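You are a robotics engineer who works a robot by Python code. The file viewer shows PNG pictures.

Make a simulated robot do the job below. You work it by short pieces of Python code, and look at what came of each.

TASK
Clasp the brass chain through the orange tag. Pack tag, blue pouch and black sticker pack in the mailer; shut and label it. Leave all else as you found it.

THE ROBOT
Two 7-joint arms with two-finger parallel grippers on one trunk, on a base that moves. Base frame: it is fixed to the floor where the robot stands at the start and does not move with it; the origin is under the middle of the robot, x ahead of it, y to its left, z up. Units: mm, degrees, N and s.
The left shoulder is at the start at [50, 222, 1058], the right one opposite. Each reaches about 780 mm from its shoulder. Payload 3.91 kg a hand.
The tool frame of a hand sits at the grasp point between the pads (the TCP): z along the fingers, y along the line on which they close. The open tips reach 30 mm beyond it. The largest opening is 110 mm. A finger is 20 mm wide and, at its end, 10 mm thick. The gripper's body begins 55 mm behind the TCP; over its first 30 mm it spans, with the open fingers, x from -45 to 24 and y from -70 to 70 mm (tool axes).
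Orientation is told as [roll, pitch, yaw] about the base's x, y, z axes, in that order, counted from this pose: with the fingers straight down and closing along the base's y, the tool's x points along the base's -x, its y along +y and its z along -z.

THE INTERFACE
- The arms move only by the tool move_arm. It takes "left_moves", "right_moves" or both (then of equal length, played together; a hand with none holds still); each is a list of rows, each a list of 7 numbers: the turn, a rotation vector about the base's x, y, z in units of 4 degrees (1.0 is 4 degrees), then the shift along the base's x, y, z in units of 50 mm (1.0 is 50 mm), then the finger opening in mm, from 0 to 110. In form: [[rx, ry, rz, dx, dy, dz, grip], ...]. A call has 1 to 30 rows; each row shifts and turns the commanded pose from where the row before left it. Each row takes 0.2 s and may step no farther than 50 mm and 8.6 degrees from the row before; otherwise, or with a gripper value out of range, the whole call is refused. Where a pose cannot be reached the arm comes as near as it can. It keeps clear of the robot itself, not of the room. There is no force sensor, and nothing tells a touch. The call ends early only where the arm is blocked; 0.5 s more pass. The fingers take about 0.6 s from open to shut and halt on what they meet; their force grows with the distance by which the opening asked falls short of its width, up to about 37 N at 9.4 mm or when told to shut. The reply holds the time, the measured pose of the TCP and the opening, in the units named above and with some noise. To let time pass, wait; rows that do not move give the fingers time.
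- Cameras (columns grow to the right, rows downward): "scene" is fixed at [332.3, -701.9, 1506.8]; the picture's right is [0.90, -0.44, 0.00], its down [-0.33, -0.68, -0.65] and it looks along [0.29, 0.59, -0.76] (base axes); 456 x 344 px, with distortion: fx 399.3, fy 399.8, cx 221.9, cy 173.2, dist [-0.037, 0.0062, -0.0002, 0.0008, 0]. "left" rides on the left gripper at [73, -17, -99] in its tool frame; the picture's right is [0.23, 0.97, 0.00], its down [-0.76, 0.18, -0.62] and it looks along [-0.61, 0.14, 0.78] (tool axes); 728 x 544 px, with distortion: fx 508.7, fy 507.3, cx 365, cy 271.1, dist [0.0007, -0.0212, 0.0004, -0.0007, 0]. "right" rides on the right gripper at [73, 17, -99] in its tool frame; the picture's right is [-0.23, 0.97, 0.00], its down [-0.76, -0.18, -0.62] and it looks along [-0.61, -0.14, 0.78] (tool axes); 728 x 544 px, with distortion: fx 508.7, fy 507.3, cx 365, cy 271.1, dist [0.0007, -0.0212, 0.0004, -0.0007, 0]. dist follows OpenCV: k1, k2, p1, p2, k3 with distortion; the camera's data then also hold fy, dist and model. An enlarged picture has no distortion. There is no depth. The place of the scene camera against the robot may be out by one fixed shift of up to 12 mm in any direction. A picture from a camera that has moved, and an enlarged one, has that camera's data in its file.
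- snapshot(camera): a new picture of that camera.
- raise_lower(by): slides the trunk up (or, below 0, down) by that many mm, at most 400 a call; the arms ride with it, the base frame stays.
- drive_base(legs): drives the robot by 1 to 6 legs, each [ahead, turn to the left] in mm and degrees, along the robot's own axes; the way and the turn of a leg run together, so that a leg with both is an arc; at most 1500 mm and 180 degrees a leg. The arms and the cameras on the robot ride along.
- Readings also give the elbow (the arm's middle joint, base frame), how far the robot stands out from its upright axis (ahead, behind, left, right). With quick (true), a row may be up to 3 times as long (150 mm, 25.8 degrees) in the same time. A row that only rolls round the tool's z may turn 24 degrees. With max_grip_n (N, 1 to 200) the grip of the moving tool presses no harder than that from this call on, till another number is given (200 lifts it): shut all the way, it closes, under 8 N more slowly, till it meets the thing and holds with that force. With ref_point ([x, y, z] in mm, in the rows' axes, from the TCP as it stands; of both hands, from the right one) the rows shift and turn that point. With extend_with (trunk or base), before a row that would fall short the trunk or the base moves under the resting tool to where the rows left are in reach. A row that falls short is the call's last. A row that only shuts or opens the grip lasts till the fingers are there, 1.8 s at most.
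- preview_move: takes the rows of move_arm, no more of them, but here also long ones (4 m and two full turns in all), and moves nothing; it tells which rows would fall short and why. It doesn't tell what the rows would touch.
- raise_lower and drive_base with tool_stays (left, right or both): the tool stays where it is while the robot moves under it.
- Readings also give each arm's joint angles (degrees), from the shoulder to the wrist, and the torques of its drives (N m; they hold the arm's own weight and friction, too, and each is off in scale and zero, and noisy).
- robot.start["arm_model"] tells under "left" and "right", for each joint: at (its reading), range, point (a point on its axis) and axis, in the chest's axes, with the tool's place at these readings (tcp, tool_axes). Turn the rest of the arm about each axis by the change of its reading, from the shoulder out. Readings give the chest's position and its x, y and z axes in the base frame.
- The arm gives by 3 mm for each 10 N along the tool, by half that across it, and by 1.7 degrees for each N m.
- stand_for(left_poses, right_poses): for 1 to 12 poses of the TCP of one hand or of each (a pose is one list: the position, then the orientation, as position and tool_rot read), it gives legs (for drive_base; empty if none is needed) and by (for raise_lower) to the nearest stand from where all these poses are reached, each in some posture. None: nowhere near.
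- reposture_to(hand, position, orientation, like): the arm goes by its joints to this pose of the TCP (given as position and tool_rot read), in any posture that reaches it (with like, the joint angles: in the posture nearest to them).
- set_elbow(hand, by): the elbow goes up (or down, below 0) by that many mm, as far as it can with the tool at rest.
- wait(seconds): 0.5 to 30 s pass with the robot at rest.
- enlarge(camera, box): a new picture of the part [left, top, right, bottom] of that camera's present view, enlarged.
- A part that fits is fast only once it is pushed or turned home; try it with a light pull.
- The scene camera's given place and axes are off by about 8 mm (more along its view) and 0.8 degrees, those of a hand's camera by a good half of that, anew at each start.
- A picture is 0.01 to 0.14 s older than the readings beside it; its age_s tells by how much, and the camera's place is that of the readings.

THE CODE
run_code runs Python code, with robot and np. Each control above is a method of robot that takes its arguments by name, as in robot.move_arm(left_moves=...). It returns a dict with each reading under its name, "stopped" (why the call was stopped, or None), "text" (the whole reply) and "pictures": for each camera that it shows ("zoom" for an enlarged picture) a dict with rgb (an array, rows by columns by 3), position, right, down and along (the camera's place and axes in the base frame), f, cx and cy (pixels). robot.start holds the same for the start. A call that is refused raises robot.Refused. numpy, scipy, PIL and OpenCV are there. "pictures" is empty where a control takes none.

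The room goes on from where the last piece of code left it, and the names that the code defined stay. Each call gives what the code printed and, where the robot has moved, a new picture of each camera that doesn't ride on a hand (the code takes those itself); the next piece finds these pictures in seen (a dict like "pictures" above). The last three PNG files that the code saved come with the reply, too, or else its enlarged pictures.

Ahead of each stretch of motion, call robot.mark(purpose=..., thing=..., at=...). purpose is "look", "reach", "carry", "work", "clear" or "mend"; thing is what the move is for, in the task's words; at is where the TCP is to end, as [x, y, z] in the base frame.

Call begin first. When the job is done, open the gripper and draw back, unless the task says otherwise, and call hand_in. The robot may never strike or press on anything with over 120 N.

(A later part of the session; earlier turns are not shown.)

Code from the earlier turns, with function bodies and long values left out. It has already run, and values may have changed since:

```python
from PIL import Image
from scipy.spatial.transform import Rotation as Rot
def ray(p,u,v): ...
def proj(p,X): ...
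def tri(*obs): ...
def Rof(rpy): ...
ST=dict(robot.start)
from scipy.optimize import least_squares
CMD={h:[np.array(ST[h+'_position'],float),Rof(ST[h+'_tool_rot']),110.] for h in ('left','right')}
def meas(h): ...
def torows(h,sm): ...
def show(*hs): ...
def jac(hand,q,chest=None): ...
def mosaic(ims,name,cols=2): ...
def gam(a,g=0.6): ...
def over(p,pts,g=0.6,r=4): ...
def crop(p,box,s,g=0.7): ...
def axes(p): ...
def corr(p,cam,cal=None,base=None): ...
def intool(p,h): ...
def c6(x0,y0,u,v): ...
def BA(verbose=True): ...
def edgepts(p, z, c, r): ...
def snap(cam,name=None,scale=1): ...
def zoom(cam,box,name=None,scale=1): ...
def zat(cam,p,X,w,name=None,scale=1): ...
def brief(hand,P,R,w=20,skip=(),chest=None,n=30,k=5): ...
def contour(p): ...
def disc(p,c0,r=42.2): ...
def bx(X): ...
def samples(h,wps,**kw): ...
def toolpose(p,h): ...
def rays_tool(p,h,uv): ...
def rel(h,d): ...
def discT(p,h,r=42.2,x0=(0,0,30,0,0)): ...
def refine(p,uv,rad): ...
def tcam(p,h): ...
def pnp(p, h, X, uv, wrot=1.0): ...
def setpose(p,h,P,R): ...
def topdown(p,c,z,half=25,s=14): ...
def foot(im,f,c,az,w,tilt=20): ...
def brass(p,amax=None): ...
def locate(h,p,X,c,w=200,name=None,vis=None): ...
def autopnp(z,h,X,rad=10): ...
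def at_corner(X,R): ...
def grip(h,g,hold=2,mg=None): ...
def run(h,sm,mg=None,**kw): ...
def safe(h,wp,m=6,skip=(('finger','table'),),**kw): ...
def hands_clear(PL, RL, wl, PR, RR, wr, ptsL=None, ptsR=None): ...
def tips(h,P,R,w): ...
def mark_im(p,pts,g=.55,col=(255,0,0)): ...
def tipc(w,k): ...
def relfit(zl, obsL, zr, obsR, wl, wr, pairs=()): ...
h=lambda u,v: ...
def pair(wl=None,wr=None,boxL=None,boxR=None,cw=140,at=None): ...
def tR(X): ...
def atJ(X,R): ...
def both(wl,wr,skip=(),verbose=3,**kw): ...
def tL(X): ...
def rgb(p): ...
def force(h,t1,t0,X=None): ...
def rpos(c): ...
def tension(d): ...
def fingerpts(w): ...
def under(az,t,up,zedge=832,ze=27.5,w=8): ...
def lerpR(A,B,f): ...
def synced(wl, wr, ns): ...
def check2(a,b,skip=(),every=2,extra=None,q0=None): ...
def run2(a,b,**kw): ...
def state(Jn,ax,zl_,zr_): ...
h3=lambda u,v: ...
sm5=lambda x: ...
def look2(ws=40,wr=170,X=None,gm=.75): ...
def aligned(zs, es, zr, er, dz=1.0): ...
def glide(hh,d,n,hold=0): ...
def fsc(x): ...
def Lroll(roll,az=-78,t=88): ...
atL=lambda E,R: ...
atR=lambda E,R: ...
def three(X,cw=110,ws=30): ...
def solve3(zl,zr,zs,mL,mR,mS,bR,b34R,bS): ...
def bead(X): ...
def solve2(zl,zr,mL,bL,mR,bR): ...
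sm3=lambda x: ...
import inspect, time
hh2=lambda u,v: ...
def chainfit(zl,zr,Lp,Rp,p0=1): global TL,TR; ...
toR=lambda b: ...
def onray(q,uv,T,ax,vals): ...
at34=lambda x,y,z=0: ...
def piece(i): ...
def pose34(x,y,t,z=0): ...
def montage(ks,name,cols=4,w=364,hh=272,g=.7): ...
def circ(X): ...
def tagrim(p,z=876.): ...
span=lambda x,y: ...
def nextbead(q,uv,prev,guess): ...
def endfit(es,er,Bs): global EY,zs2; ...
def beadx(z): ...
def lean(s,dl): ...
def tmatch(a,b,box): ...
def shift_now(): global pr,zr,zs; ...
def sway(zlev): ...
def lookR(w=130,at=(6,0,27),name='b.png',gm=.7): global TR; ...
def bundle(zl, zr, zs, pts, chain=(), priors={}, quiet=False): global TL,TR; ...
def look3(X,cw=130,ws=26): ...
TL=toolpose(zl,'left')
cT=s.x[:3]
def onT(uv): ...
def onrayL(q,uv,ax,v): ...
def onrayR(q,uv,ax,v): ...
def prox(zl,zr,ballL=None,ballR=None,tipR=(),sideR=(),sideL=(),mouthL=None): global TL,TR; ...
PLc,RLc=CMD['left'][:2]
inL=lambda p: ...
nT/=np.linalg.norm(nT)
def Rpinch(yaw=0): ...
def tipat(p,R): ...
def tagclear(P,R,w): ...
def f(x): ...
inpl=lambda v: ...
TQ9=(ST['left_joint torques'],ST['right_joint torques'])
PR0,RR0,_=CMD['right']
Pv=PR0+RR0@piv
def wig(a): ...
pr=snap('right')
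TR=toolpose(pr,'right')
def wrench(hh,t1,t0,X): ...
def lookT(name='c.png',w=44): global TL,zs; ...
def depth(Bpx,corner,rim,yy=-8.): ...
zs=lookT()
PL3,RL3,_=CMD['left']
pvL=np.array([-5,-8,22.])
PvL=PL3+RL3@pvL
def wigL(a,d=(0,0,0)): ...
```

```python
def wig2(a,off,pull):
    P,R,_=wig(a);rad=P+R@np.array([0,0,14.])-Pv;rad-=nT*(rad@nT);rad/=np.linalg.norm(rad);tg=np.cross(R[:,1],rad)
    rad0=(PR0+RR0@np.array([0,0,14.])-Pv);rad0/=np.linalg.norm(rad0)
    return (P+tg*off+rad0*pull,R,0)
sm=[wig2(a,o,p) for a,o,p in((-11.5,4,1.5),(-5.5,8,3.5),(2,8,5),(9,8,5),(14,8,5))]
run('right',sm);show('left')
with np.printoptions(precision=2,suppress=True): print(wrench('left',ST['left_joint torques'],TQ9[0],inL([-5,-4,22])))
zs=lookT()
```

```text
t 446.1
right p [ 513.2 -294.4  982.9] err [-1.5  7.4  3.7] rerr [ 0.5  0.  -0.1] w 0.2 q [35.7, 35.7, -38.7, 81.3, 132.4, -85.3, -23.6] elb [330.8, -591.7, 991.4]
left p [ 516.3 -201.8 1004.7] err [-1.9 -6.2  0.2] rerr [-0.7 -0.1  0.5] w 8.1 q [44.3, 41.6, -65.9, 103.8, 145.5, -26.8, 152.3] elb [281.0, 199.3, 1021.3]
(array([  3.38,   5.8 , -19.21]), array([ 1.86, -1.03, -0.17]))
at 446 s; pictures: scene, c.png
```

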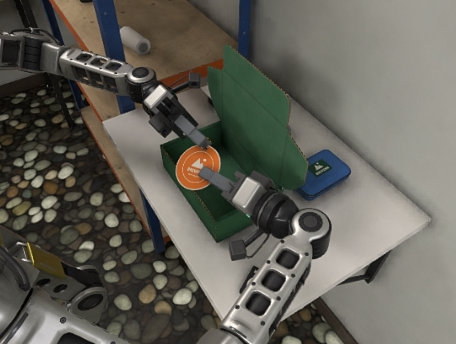

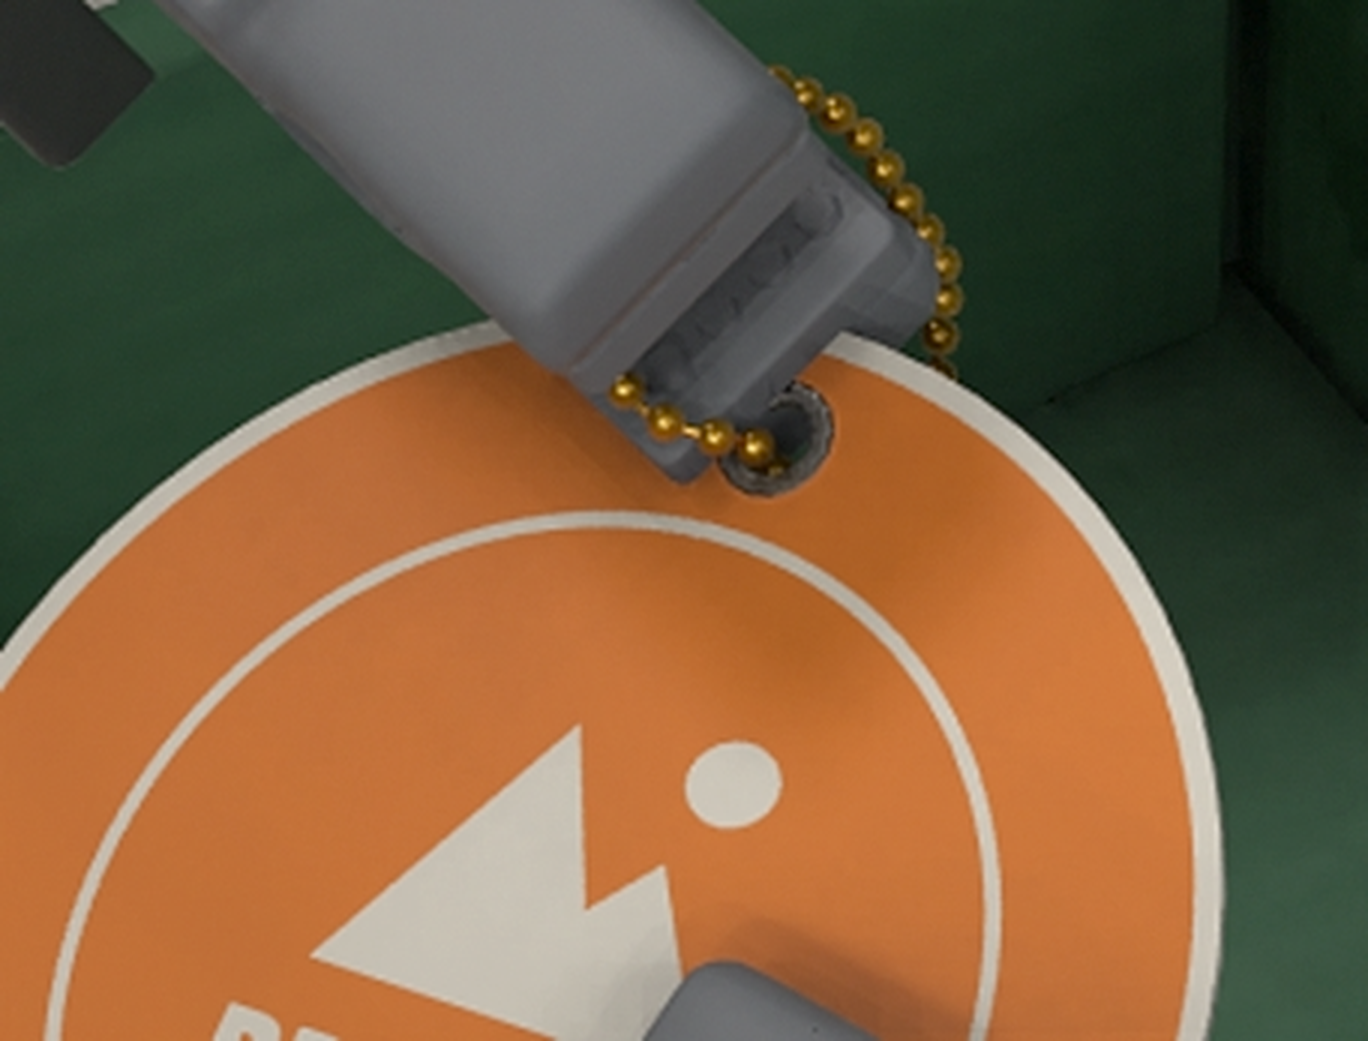

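```python
depth((686,484),[(838,331),(777,440),(580,724),(311,956)],[(0,652),(200,443),(490,319),(845,332),(1050,440),(1190,680),(1223,900),(1207,1035)])
```

```text
B [-8.4 28.4] centre [-37.9  46.3] res [-0.2  0.4 -0.2 -0.3  0.4 -0.2  0.   0.1] depth 11.7 other [array([ 2.7, 30.1]), array([-4.4, 32.4]), array([-24.4,  36.5]), array([-45.1,  34.5])]
at 446 s; pictures: none, as the robot has not moved
```

```python
def wigL2(a,w):
    P,R,_=wigL(a);return (P+R[:,1]*(w-8)/2,R,w)
bR=[wig2(a,o,p) for a,o,p in((12,0,7),(7,-8,10),(0.5,-14,12),(-6,-15,12),(-11,-15,12),(-13,-15,12))]
aL=[wigL2(a,w) for a,w in((1,5),(3.5,2.22),(6.5,2.22),(9.5,2.22),(11.5,2.22),(12,2.22))]
check2(aL,bR,skip=('tag',),every=5)
run2(aL,bR)
with np.printoptions(precision=2,suppress=True): print(wrench('left',ST['left_joint torques'],TQ9[0],inL([-5,-4,22])))
pl=snap('left');TL=toolpose(pl,'left');zl=zat('left',pl,TL[0]+TL[1]@np.array([4,-6,27.]),260,'a.png',2)
zs=lookT()
```

```text
0 [ 44.  42. -66. 104. 146. -27. 152.] [ 33.  37. -38.  84. 133. -83. -24.] (28, 'cam', 'lid') (51, 'body', 'box') (49.6, 'ltipA', 'rtipA') miss 0.0 
5 [ 33.  42. -59. 109. 147. -16. 146.] [  8.  39. -28. 102. 137. -57. -32.] (38, 'body', 'box') (25, 'body', 'box') (58.7, 'ltipA', 'rtipA') miss 0.0 
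t 447.8
left p [ 505.  -199.9  996.4] err [-10.3  -4.4  -3.5] rerr [ 0.6  0.7 -2.8] w 2.2 q [34.0, 41.7, -60.5, 109.0, 146.3, -18.3, 146.4] elb [252.1, 195.2, 999.0]
right p [ 474.7 -283.9  965. ] err [6.4 0.4 7.1] rerr [ 0.4 -0.1 -1.1] w 0.2 q [7.5, 38.6, -26.8, 102.3, 136.5, -56.4, -31.2] elb [221.7, -618.8, 955.1]
(array([ 17.46,  -0.35, -14.37]), array([-0.22,  0.82,  0.22]))
at 448 s; pictures: scene, a.png, c.png
```

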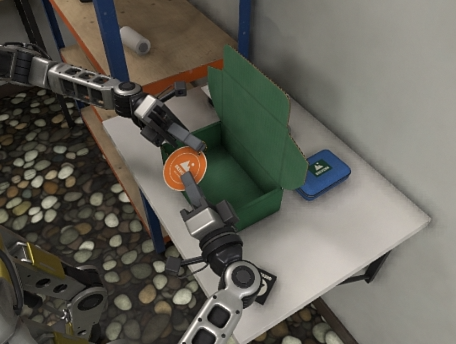

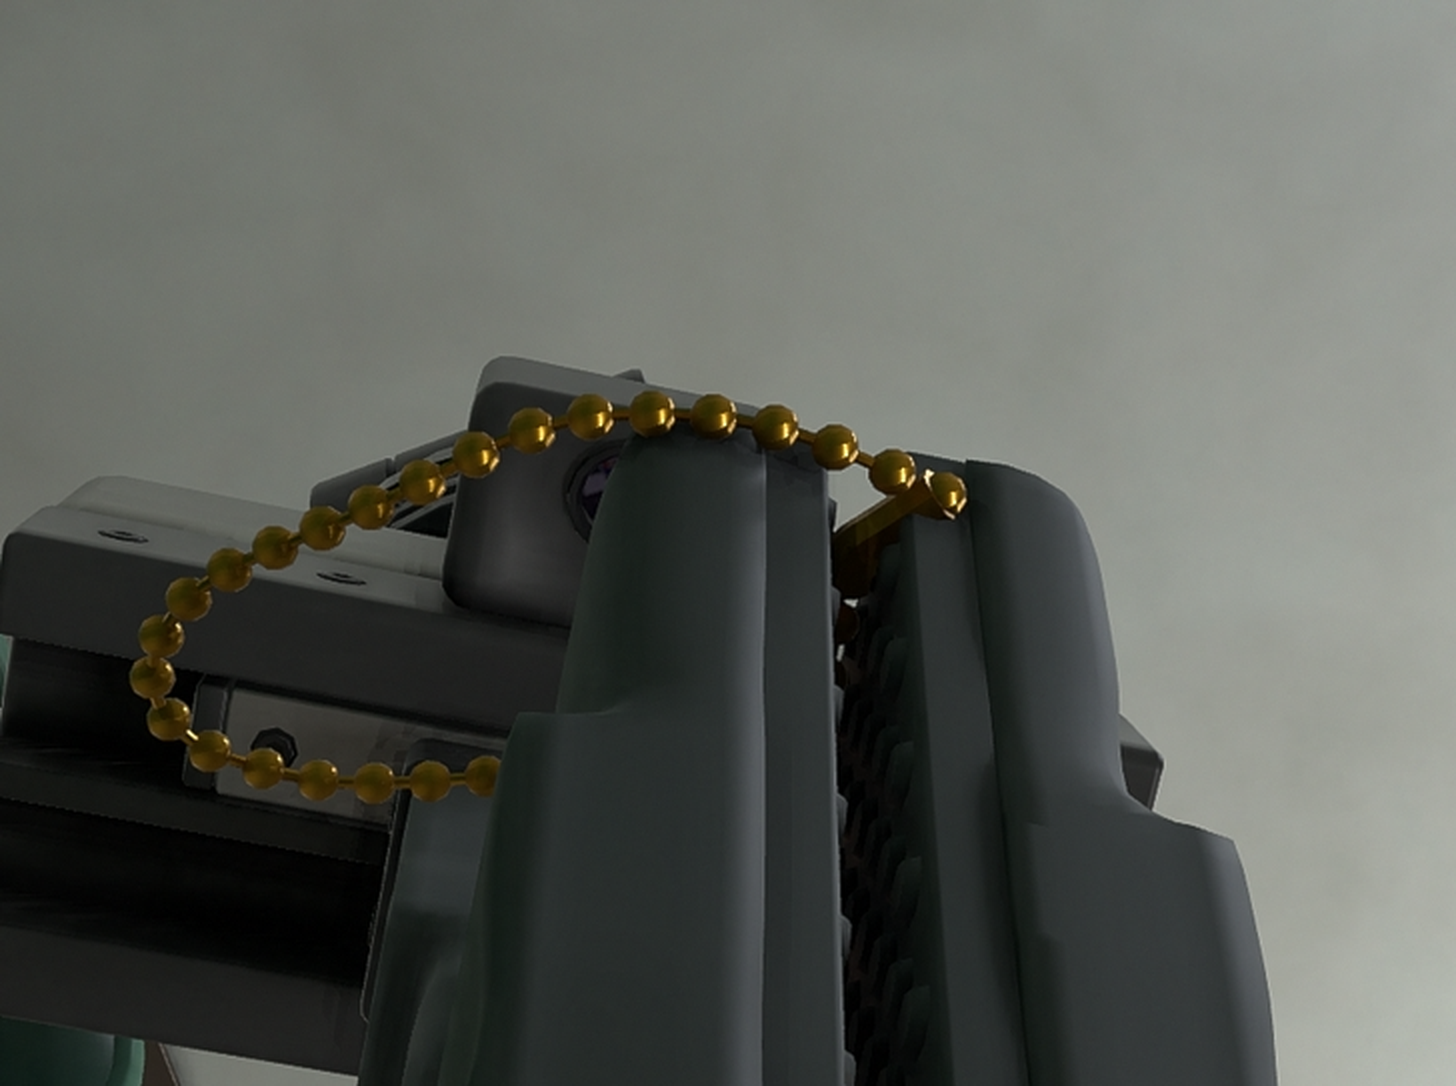

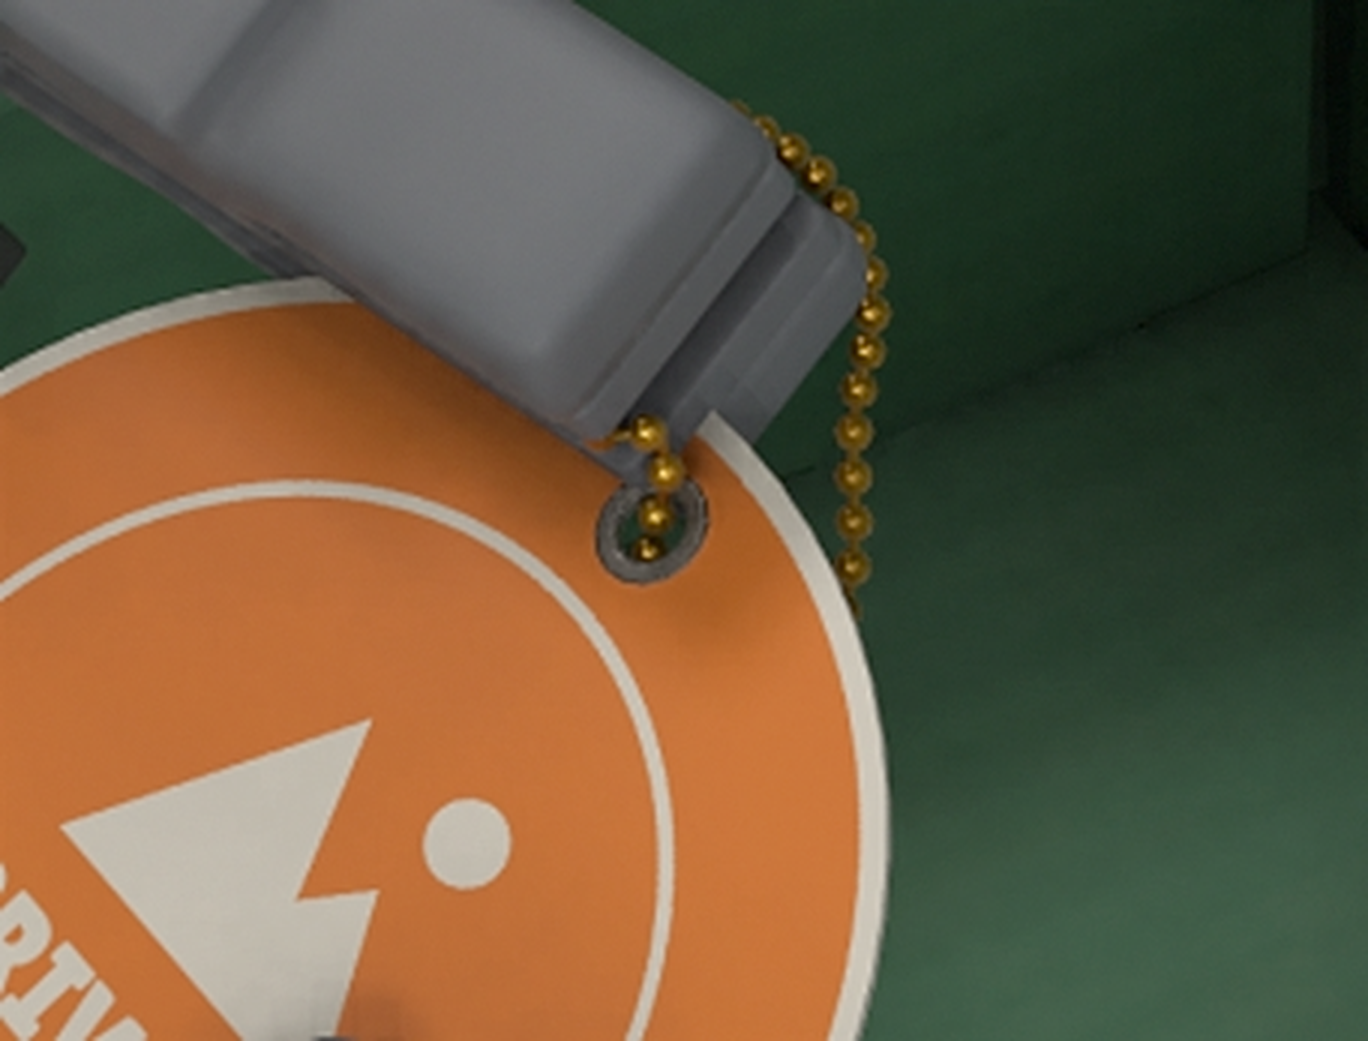

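```python
depth((640,484),[(712,411),(652,528),(372,717),(62,826)],[(0,371),(150,303),(315,277),(715,412),(830,545),(880,700),(888,850),(862,1035)],yy=-5.3)
zs2_=zat('scene',snap('scene'),inL(cT)+[-10,5,-5],100,'a.png',3)
```

```text
B [-9.5 28.3] centre [-47.5  25.9] res [-0.2  0.1 -0.1 -0.1  0.4  0.  -0.3 -0.1] depth 6.3 other [array([-3.9, 30.9]), array([-11.8,  32.6]), array([-30.6,  25. ]), array([-46.8,  12.1])]
at 448 s; pictures: a.png
```

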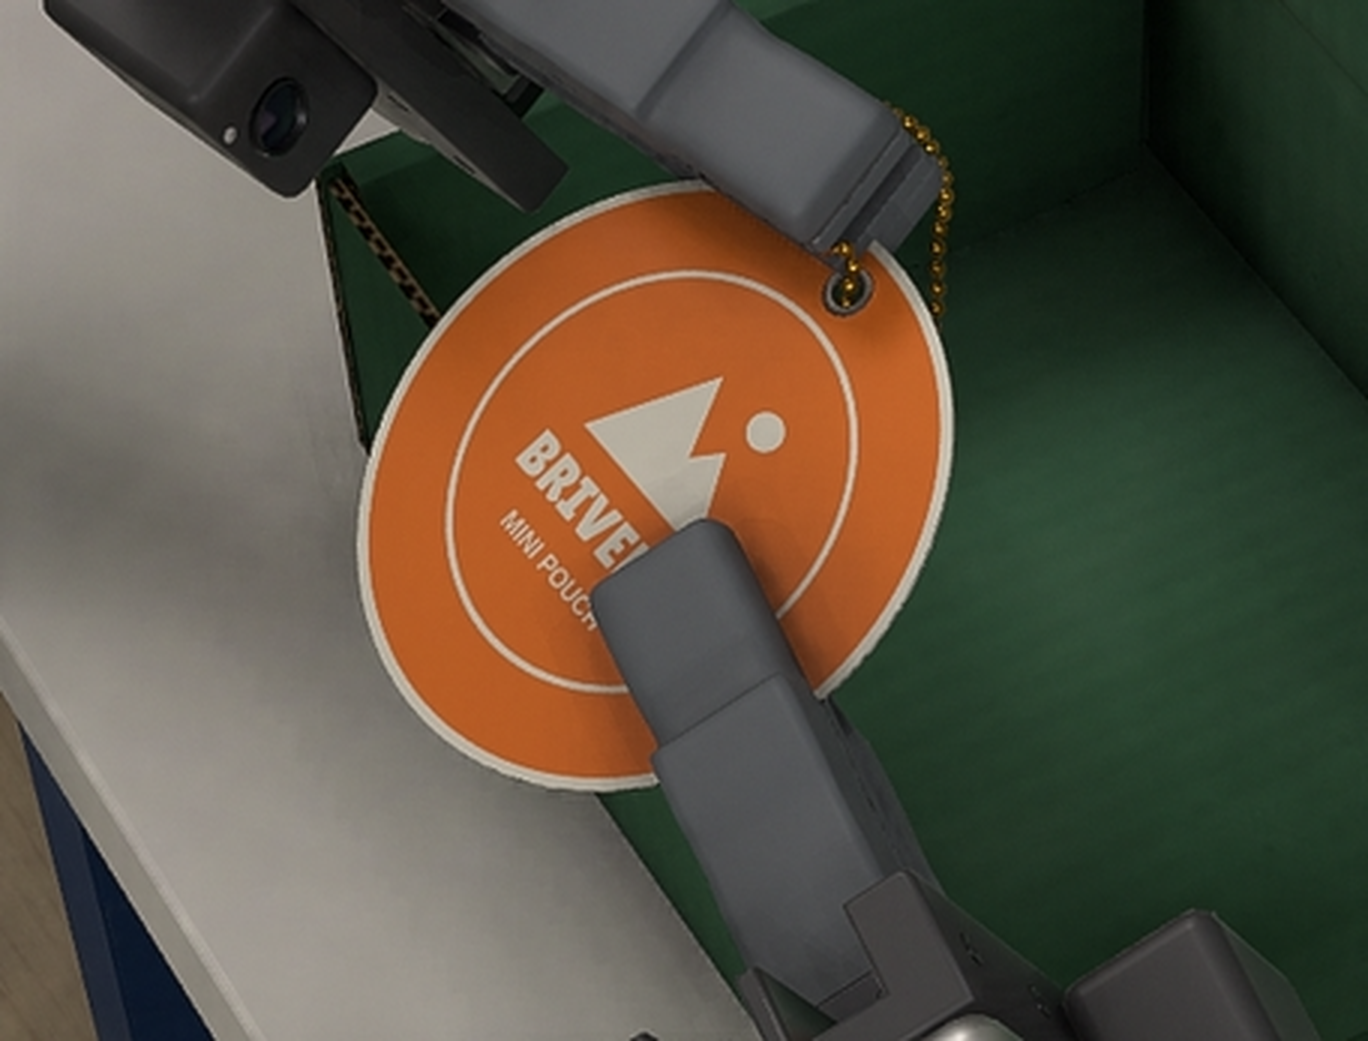

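```python
mL=(np.array(ST['left_position']),Rof(ST['left_tool_rot']));mR=(np.array(ST['right_position']),Rof(ST['right_tool_rot']))
PLu=mL[0]-[-.4,1.8,0];RLu=mL[1];PRu=mR[0]-[0,-.5,1];RRu=mR[1]
WL=18.
PL5=PLu+RLu[:,1]*(WL-2.2)/2                  # the lower finger stays where it is
offs=np.array([0.,2.3,-1.])
def inL5(p): return PL5+offs+RLu@np.array(p,float)
def Rrel(yaw):
    z=RLu@np.array([np.sin(np.radians(yaw)),0,-np.cos(np.radians(yaw))]);y=RLu[:,1];return np.column_stack([np.cross(y,z),y,z])
Rpu=Rrel(12);WR=22.
def push(x,z,gap=0.8,R=None):          # the pusher's +x tip corner at (x,z), its pad this far under the upper left pad
    R=Rpu if R is None else R
    return inL5([x,WL/2-gap,z])-R@np.array([-9.73,-WR/2,30.])
cTw=inL5([-47.5,-WL/2-4.5,25.9])
def tagclear2(P,R,w):
    pts=[]
    for s_ in(-1,1):
        for zz,th in((30,10),(22,11.5),(13,12.5),(11,16),(-10,16),(-40,17)):
            for xx in(-10,0,10):
                for yy in(0,th): pts.append([xx,s_*(w/2+yy),zz])
    Y=np.array(pts)@R.T+P-cTw;hh=Y@RLu[:,1];rr=np.linalg.norm(Y-np.outer(hh,RLu[:,1]),axis=1)
    return round(float(np.hypot(hh,np.maximum(rr-44,0)).min()),1)
print('tip now',(PRu+RRu[:,2]*30-inL5([0,0,0]))@RLu,'z_R in L',RRu[:,2]@RLu)
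aL=[((CMD['left'][0]+PLu)/2,lerpR(CMD['left'][1],RLu,.5),2.22),(PLu,RLu,2.22),(PLu,RLu,2.22),(PLu,RLu,2.22)]
bR=[((CMD['right'][0]+PRu)/2,lerpR(CMD['right'][1],RRu,.5),0),(PRu,RRu,0),(PRu,RRu,10),(PRu-RRu[:,2]*3,RRu,WR)]
keep=CMD['right'];CMD['right']=list(bR[-1])
Pout=PRu-RRu[:,2]*44;Rm=lerpR(RRu,Rpu,.3)
W=[(Pout+RRu[:,1]*2,RRu,WR),(Pout-RRu[:,2]*2+RRu[:,1]*33+RLu[:,0]*8,Rm,WR),(push(-8,52,-3),Rpu,WR),(push(-3,37),Rpu,WR)]
sm=samples('right',W,n=12);CMD['right']=keep
bR+=sm;aL+=[(PLu+(PL5-PLu)*f,RLu,2.2+(WL-2.2)*f) for f in(.25,.5,.75,1)]+[(PL5,RLu,WL)]*8
print([tagclear2(*y) for y in bR[3:]])
check2([(P+offs,R,w) for P,R,w in aL],bR,skip=('tag',),every=3)
print(robot.preview_move(left_moves=torows('left',aL),right_moves=torows('right',bR))['text'])
```

```text
tip now [-55.  -12.5  39.4] z_R in L [ 0.4 -0.  -0.9]
[9.7, 9.2, 8.3, 3.3, 8.2, 8.0, 9.7, 10.4, 12.5, 8.5, 8.3, 7.1, 5.7]
0 [ 34.  42. -60. 109. 146. -18. 146.] [  7.  39. -27. 102. 136. -57. -31.] (37, 'body', 'box') (27, 'body', 'box') (48.8, 'ltipA', 'rtipA') miss 0.0 
3 [ 34.  42. -60. 109. 146. -18. 147.] [  7.  39. -26. 102. 137. -57. -31.] (36, 'body', 'box') (29, 'body', 'box') (40.4, 'ltipA', 'rtipA') miss 0.0 
6 [ 35.  43. -61. 110. 146. -17. 147.] [  5.  42. -23. 103. 140. -60. -32.] (42, 'body', 'box') (53, 'body', 'box') (63.2, 'ltipA', 'rtipA') miss 0.0 
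9 [ 35.  43. -61. 111. 146. -17. 148.] [  8.  45. -23. 104. 140. -62. -28.] (44, 'body', 'box') (66, 'body', 'box') (63.4, 'ltipB', 'rtipB') miss 0.0 
12 [ 35.  43. -61. 111. 146. -17. 148.] [ 19.  42. -29. 101. 137. -64. -22.] (44, 'body', 'box') (62, 'body', 'box') (32.5, 'ltipA', 'rtipB') miss 0.0 
15 [ 35.  43. -61. 111. 146. -17. 148.] [ 25.  38. -33.  98. 134. -64. -19.] (44, 'body', 'box') (63, 'body', 'box') (5.5, 'ltipA', 'rtipB') miss 0.0 
every row is in reach
at 448 s; pictures: scene
```

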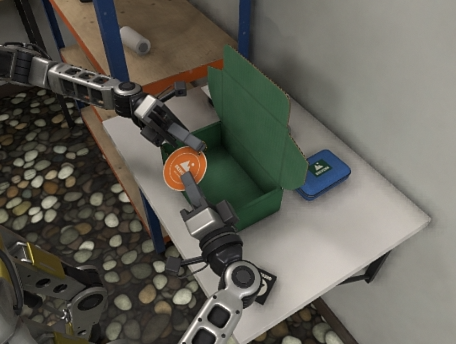

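```python
bR=bR[:4];keep=CMD['right'];CMD['right']=list(bR[-1]);Pout=PRu-RRu[:,2]*50
W=[(Pout+RRu[:,1]*1,RRu,WR),(Pout-RRu[:,2]*2+RRu[:,1]*35+RLu[:,0]*8,Rm,WR),(push(-8,54,-3),Rpu,WR),(push(-3,38),Rpu,WR)]
bR+=samples('right',W,n=12);CMD['right']=keep
print([tagclear2(*y) for y in bR[3:]])
robot.mark(purpose='mend',thing='brass chain sleeve off the left pad',at=list(map(float,bR[-1][0])))
run2(aL,bR)
zl,zr,zs=three(inL5([0,3,30]),cw=300,ws=50)
```

```text
[9.7, 9.4, 9.1, 7.3, 14.1, 14.5, 16.0, 12.7, 14.8, 11.2, 8.6, 7.2, 5.7]
t 451.3
left p [ 502.5 -200.  1004.3] err [0.6 2.6 0.9] rerr [ 0.1 -0.1  0.1] w 18.3 q [35.2, 42.8, -61.4, 110.9, 146.0, -16.9, 147.7] elb [254.7, 198.7, 1002.4]
right p [ 500.6 -272.3 1016.8] err [ 0.4 -2.3  3. ] rerr [-0.  -0.3 -0. ] w 22.3 q [24.8, 39.2, -32.8, 98.7, 134.9, -63.7, -19.2] elb [289.3, -615.2, 978.4]
at 451 s; pictures: scene, a.png, b.png, c.png
```

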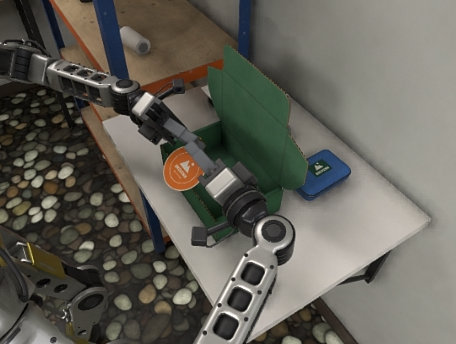

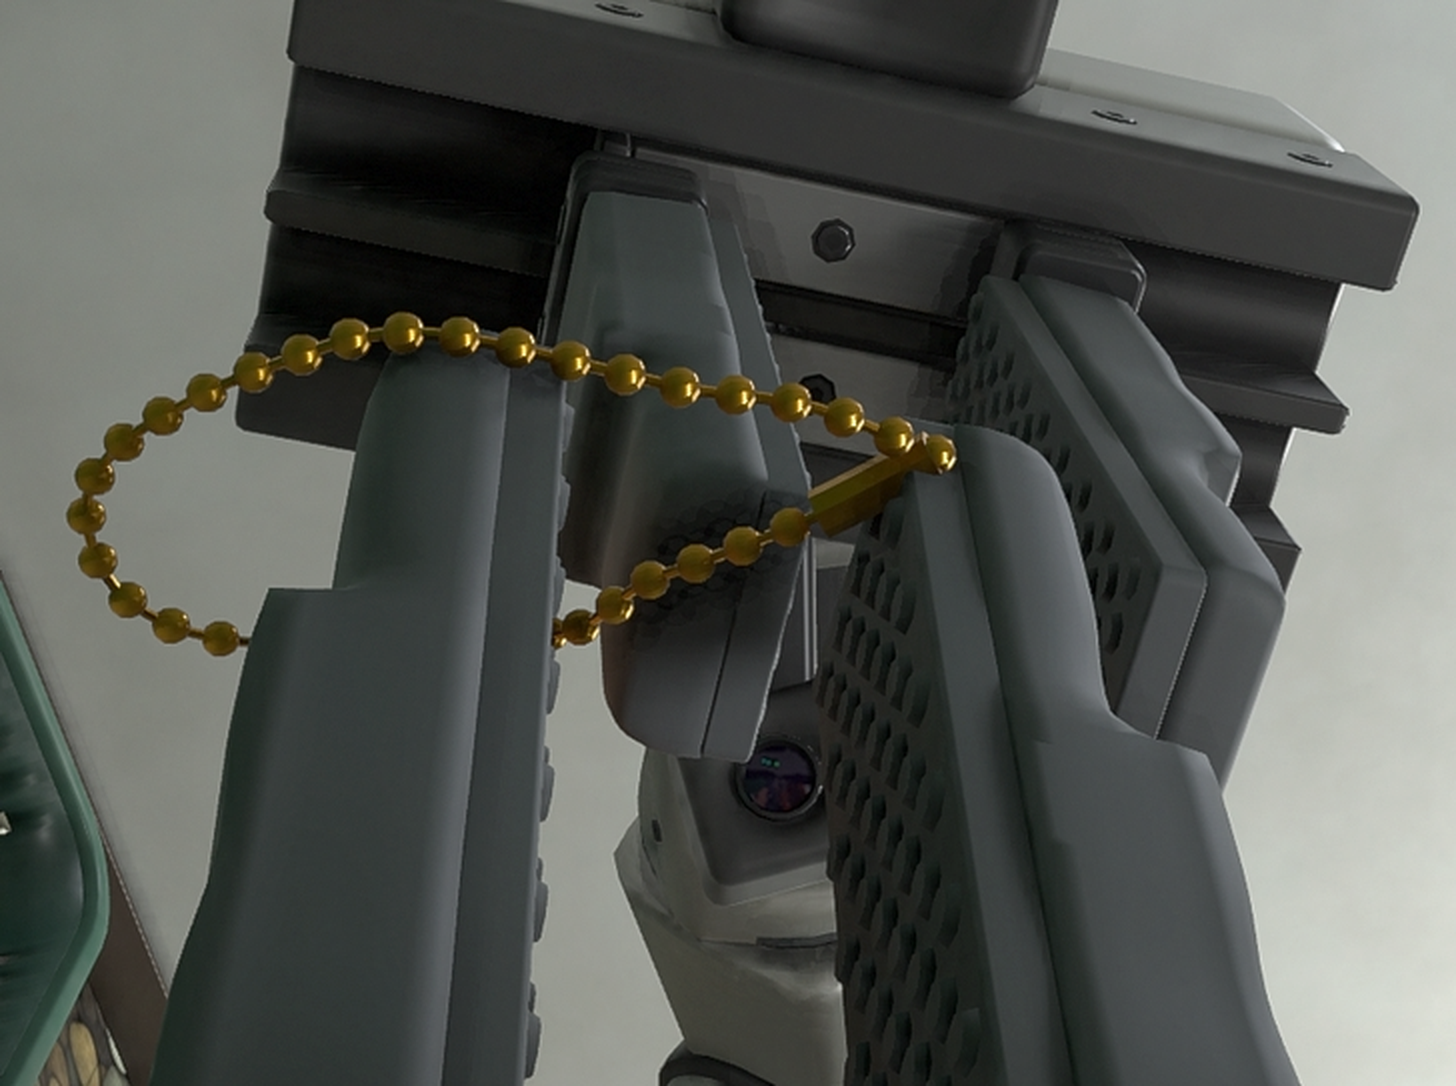

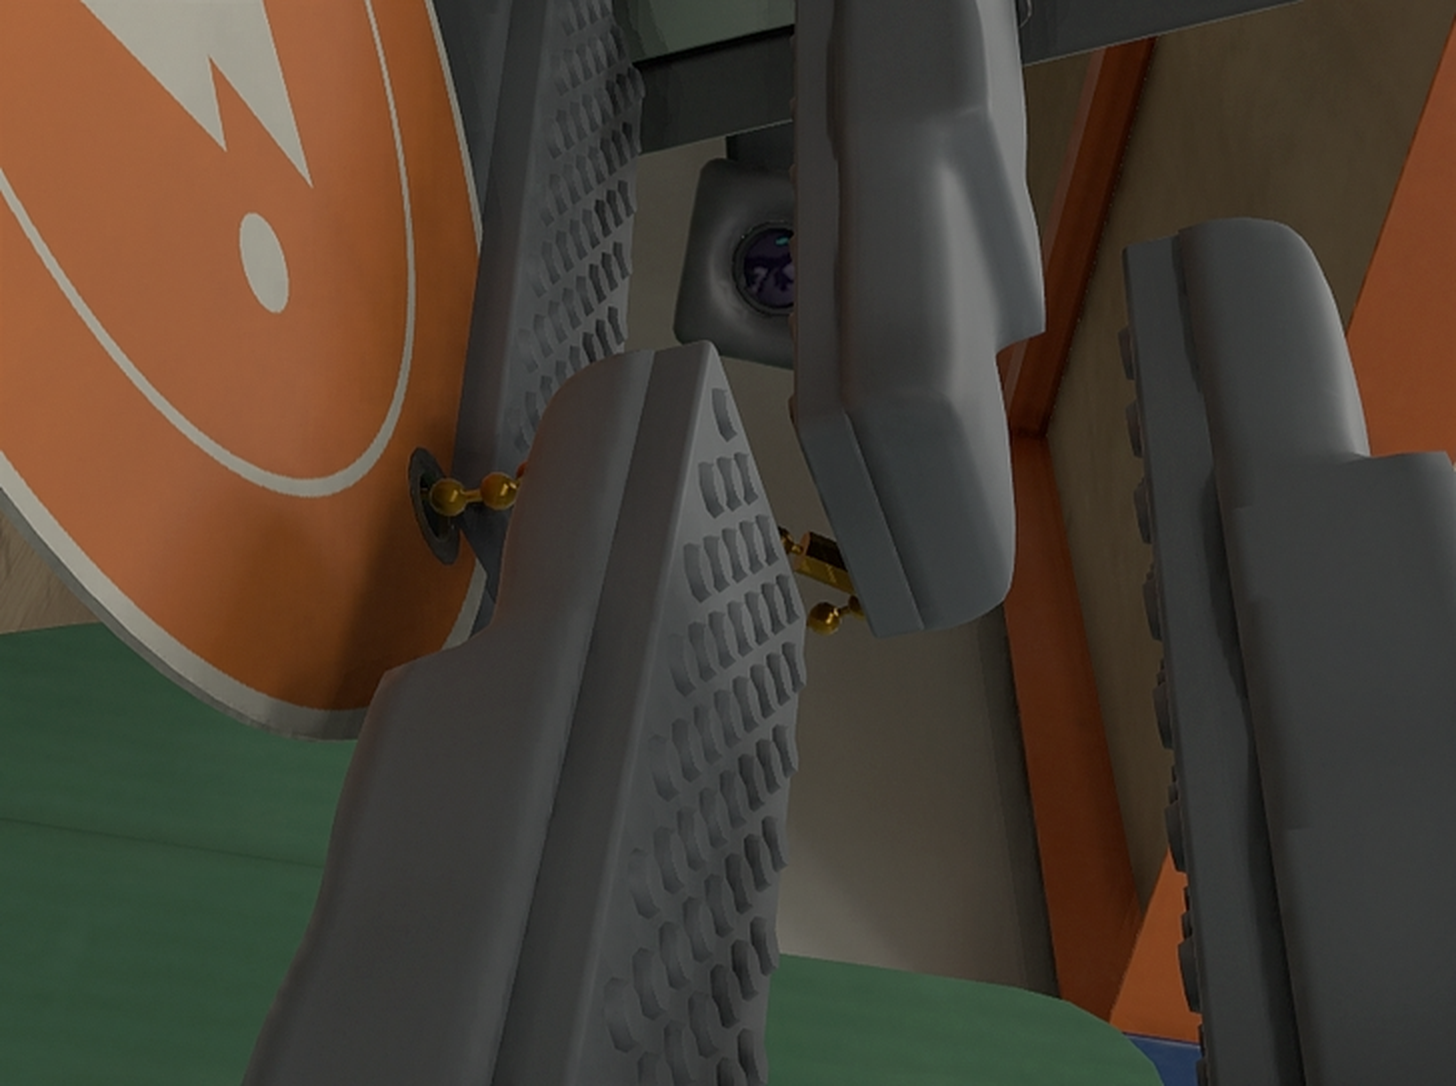

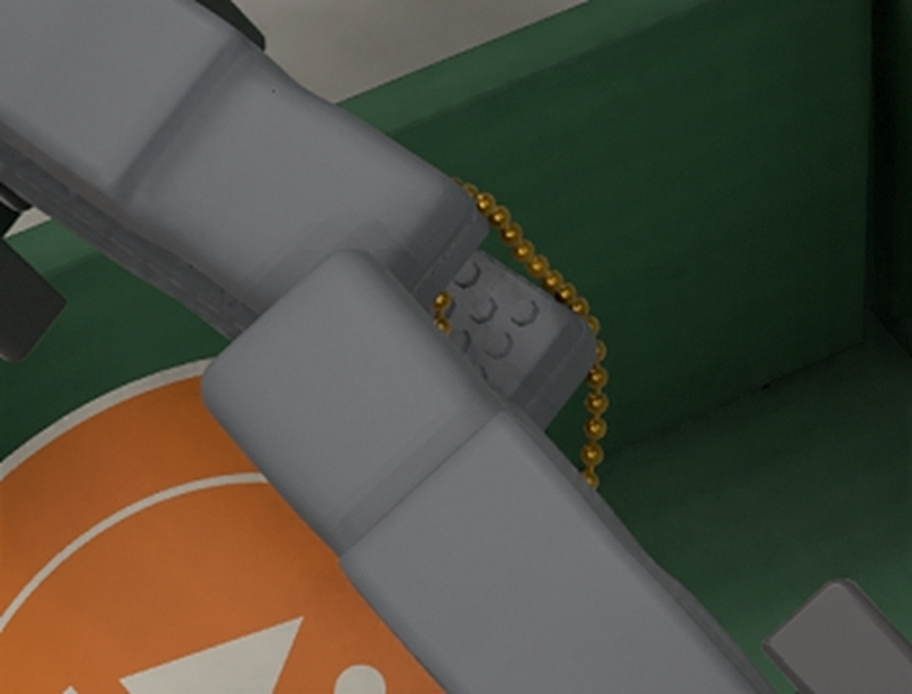

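```python
wl_,wr_=ST['left_width'],ST['right_width']
ql,qr,TL,TR=relfit(zl,{(1,-1):np.array(h(753,759)),(-1,1):np.array(h(1160,569))},zr,{(-1,1):np.array(h(799,414)),(1,1):np.array(h(876,636))},wl_,wr_,pairs=[(h(814,516),h(804,553))])
with np.printoptions(precision=2,suppress=True):
    for k in ((-1,-1),(1,-1)): print(k,tL(TR[0]+TR[1]@np.array([k[0]*9.73,-wr_/2,30])),np.round(proj(ql,TR[0]+TR[1]@tipc(wr_,k))*2))
    print('R in L',TR[1].T@TL[1])
    Xs,e=tri((ql,*h(820,514)),(qr,*h(808,553)));print('sleeve end',tL(Xs),e)
    prev=Xs
    for uv in((790,526),(741,545),(695,563),(650,581),(615,604),(581,626)):
        prev,s_=nextbead(ql,h(*uv),prev,TL[1]@np.array([-2,-2,.8]));print(tL(prev),round(s_,1))
    print('mouth',onrayL(ql,(938,454),0,10.1),'eyelet',onrayL(qr,(436,505),1,-wl_/2-4.2))
```

```text
rel [ 0.58  2.44 -0.42  0.37  0.08  0.11] rms 1.29
(-1, -1) [-3.77  9.79 41.32] [814. 499.]
(1, -1) [-22.8    9.78  37.28] [747. 757.]
R in L [[-0.98 -0.   -0.21]
 [ 0.    1.   -0.01]
 [ 0.21 -0.01 -0.98]]
sleeve end [ 3.58  6.76 27.47] [0.12 0.12]
[ 1.29  5.44 29.19] 2.4
[-0.34  2.75 28.64] 0.0
[-2.35  0.33 28.83] 0.9
[-4.4  -2.05 29.06] 1.0
[-6.98 -3.74 29.7 ] 1.8
[-9.56 -5.41 30.38] 1.9
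mouth [10.1  11.9  25.65] eyelet [-11.   -13.35  32.29]
at 451 s; pictures: none, as the robot has not moved
```

```python
P0_,R0_,_=CMD['right'];c0=np.array([-3.8,9.8,41.3]);Lax=R0_@(TR[1].T@TL[1])
def cor(x,z,y=8.2): return (P0_+Lax@(np.array([x,y,z])-c0),R0_,WR)
TQ11=(ST['left_joint torques'],ST['right_joint torques'])
sm=[cor(-1.5,38.5,8.6),cor(2.5,34,8.1),cor(5.5,30.5),cor(7.5,27.8),cor(9,25.5),cor(10,24)]
robot.mark(purpose='mend',thing='brass chain sleeve off the left pad',at=list(map(float,sm[-1][0])))
run('right',sm);show('left')
print(force('left',ST['left_joint torques'],TQ11[0],inL5([5,7,26]))@RLu)
zl,zr,zs=three(inL5([4,3,27]),cw=260,ws=44)
```

```text
t 452.9
right p [ 506.9 -251.2 1019.4] err [ 0.5 -2.1  1.3] rerr [-0.1 -0.3 -0.1] w 22.3 q [27.3, 36.2, -34.7, 97.7, 132.7, -62.0, -17.5] elb [301.9, -597.5, 972.3]
left p [ 502.5 -199.8 1004.3] err [0.6 2.8 0.9] rerr [ 0.1 -0.1  0.1] w 18.3 q [35.1, 42.8, -61.3, 110.9, 146.0, -16.9, 147.7] elb [254.7, 198.7, 1002.4]
[-1.1 -1.2  2. ]
at 453 s; pictures: scene, a.png, b.png, c.png
```

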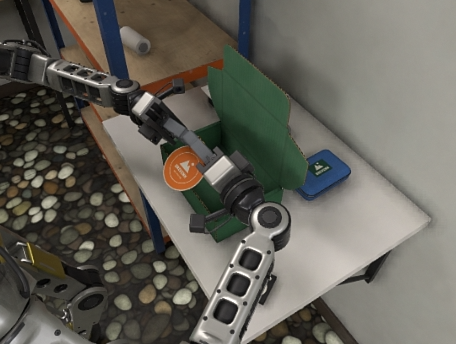

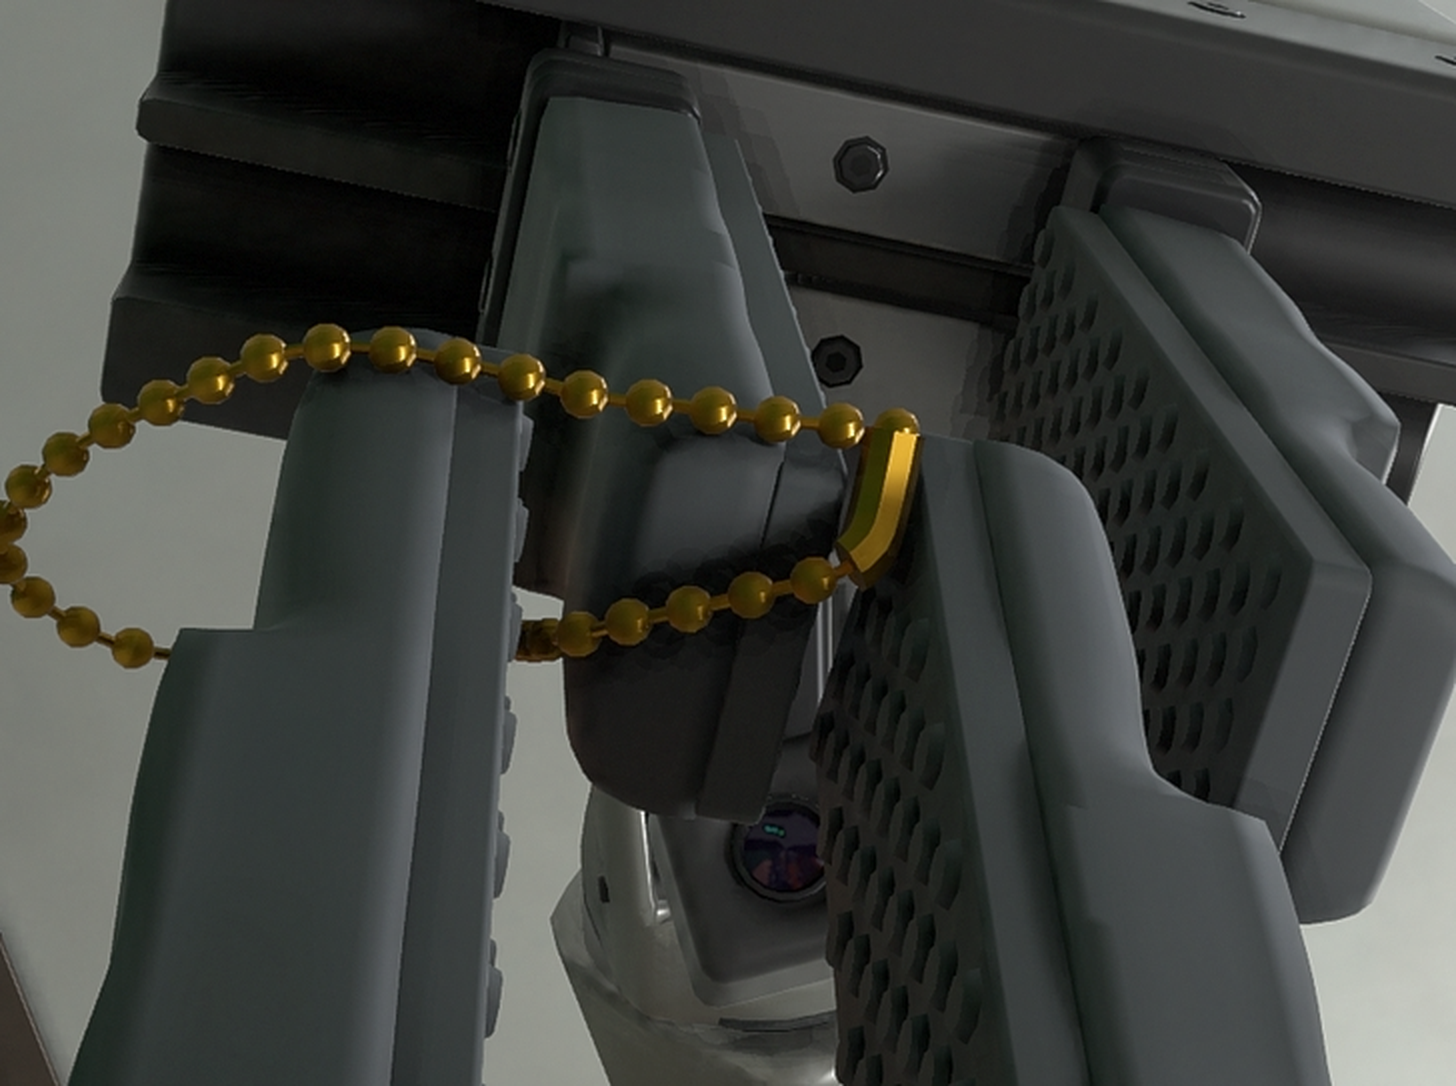

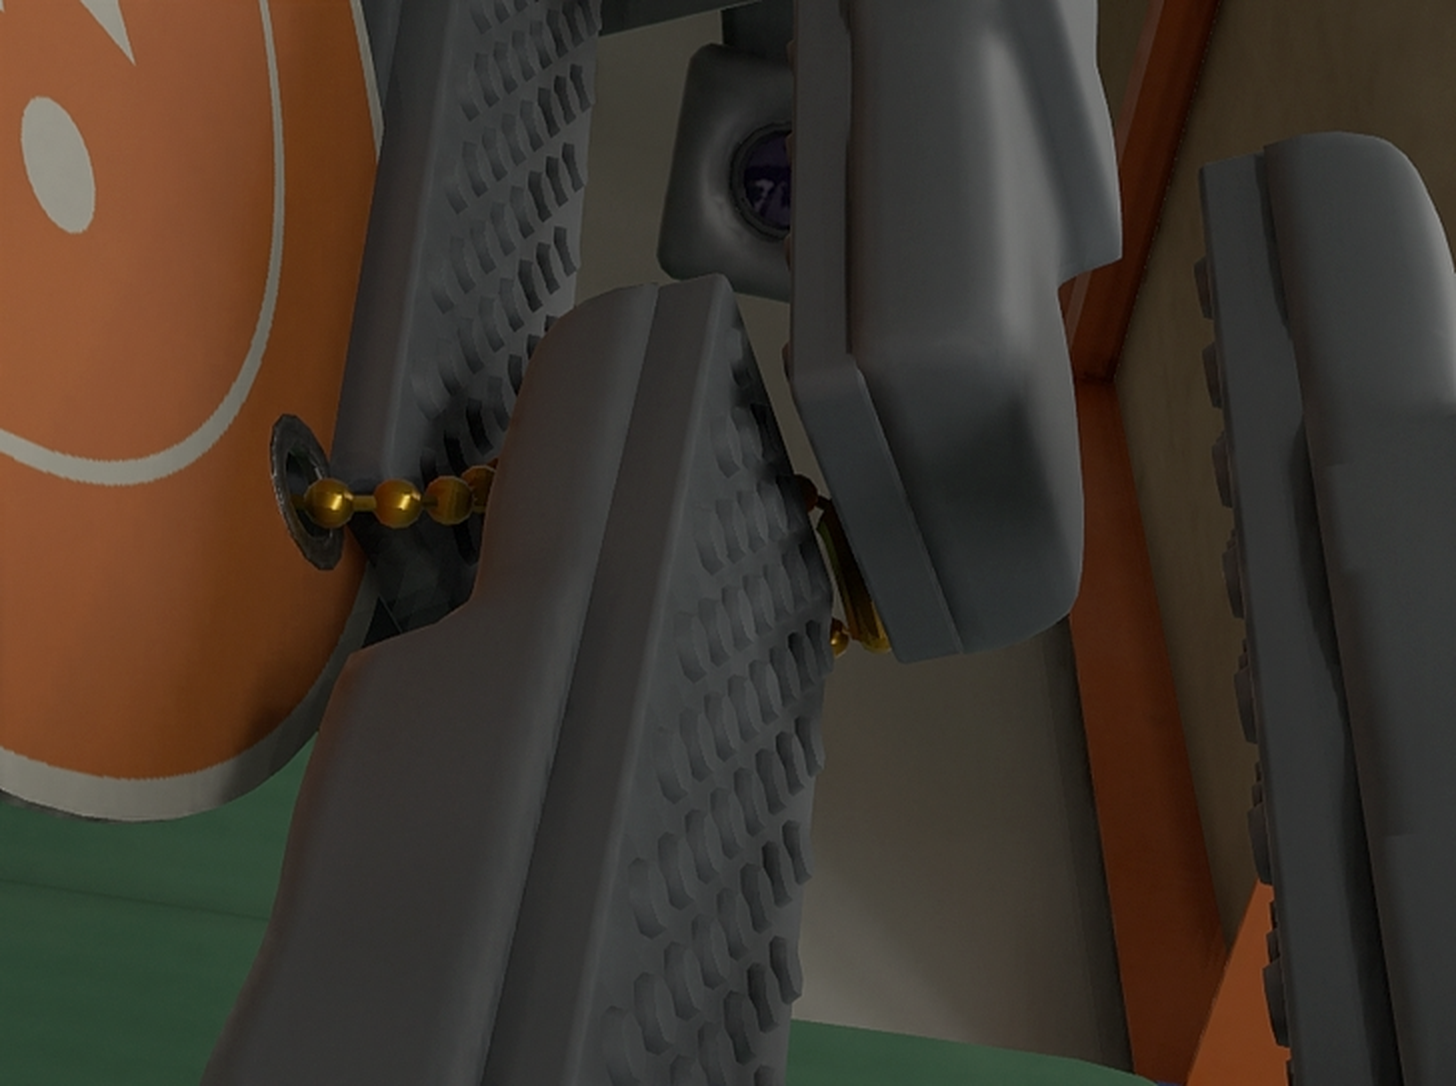

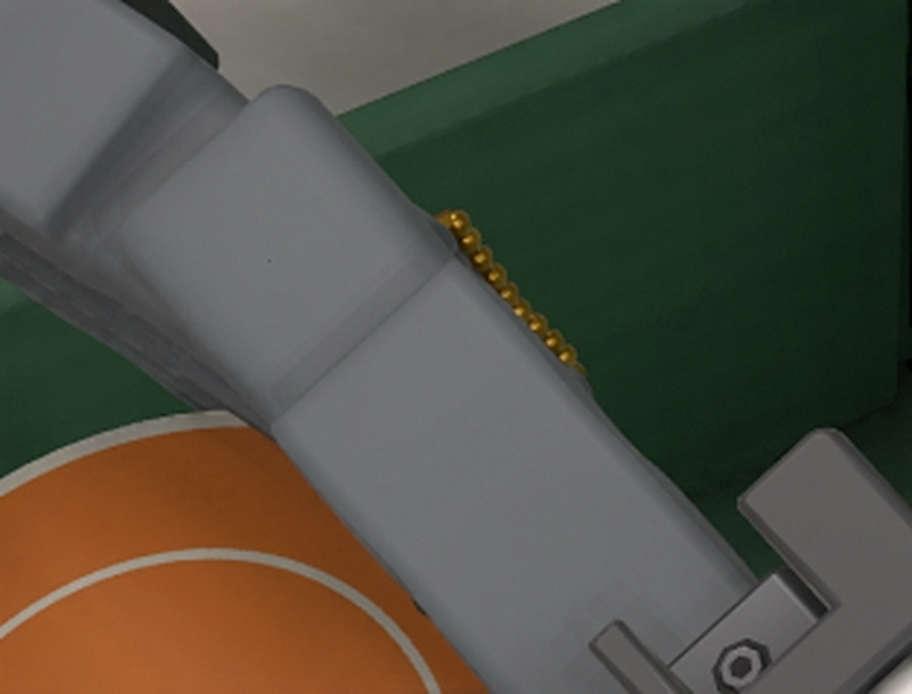

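```python
sm=[cor(9.5,25,7),cor(8,28.5,6.3),cor(5,34,6.5),cor(1,41,7.5)]
run('right',sm)
time.sleep(1)
zl,zr,zs=three(inL5([0,-6,28]),cw=330,ws=50)
```

```text
t 454.5
right p [ 503.8 -269.  1015.4] err [-1.3 -1.1  1.5] rerr [-0.  -0.3 -0.1] w 22.3 q [25.4, 38.2, -32.7, 97.6, 134.2, -64.2, -19.0] elb [293.7, -608.3, 977.5]
at 456 s; pictures: scene, a.png, b.png, c.png
```

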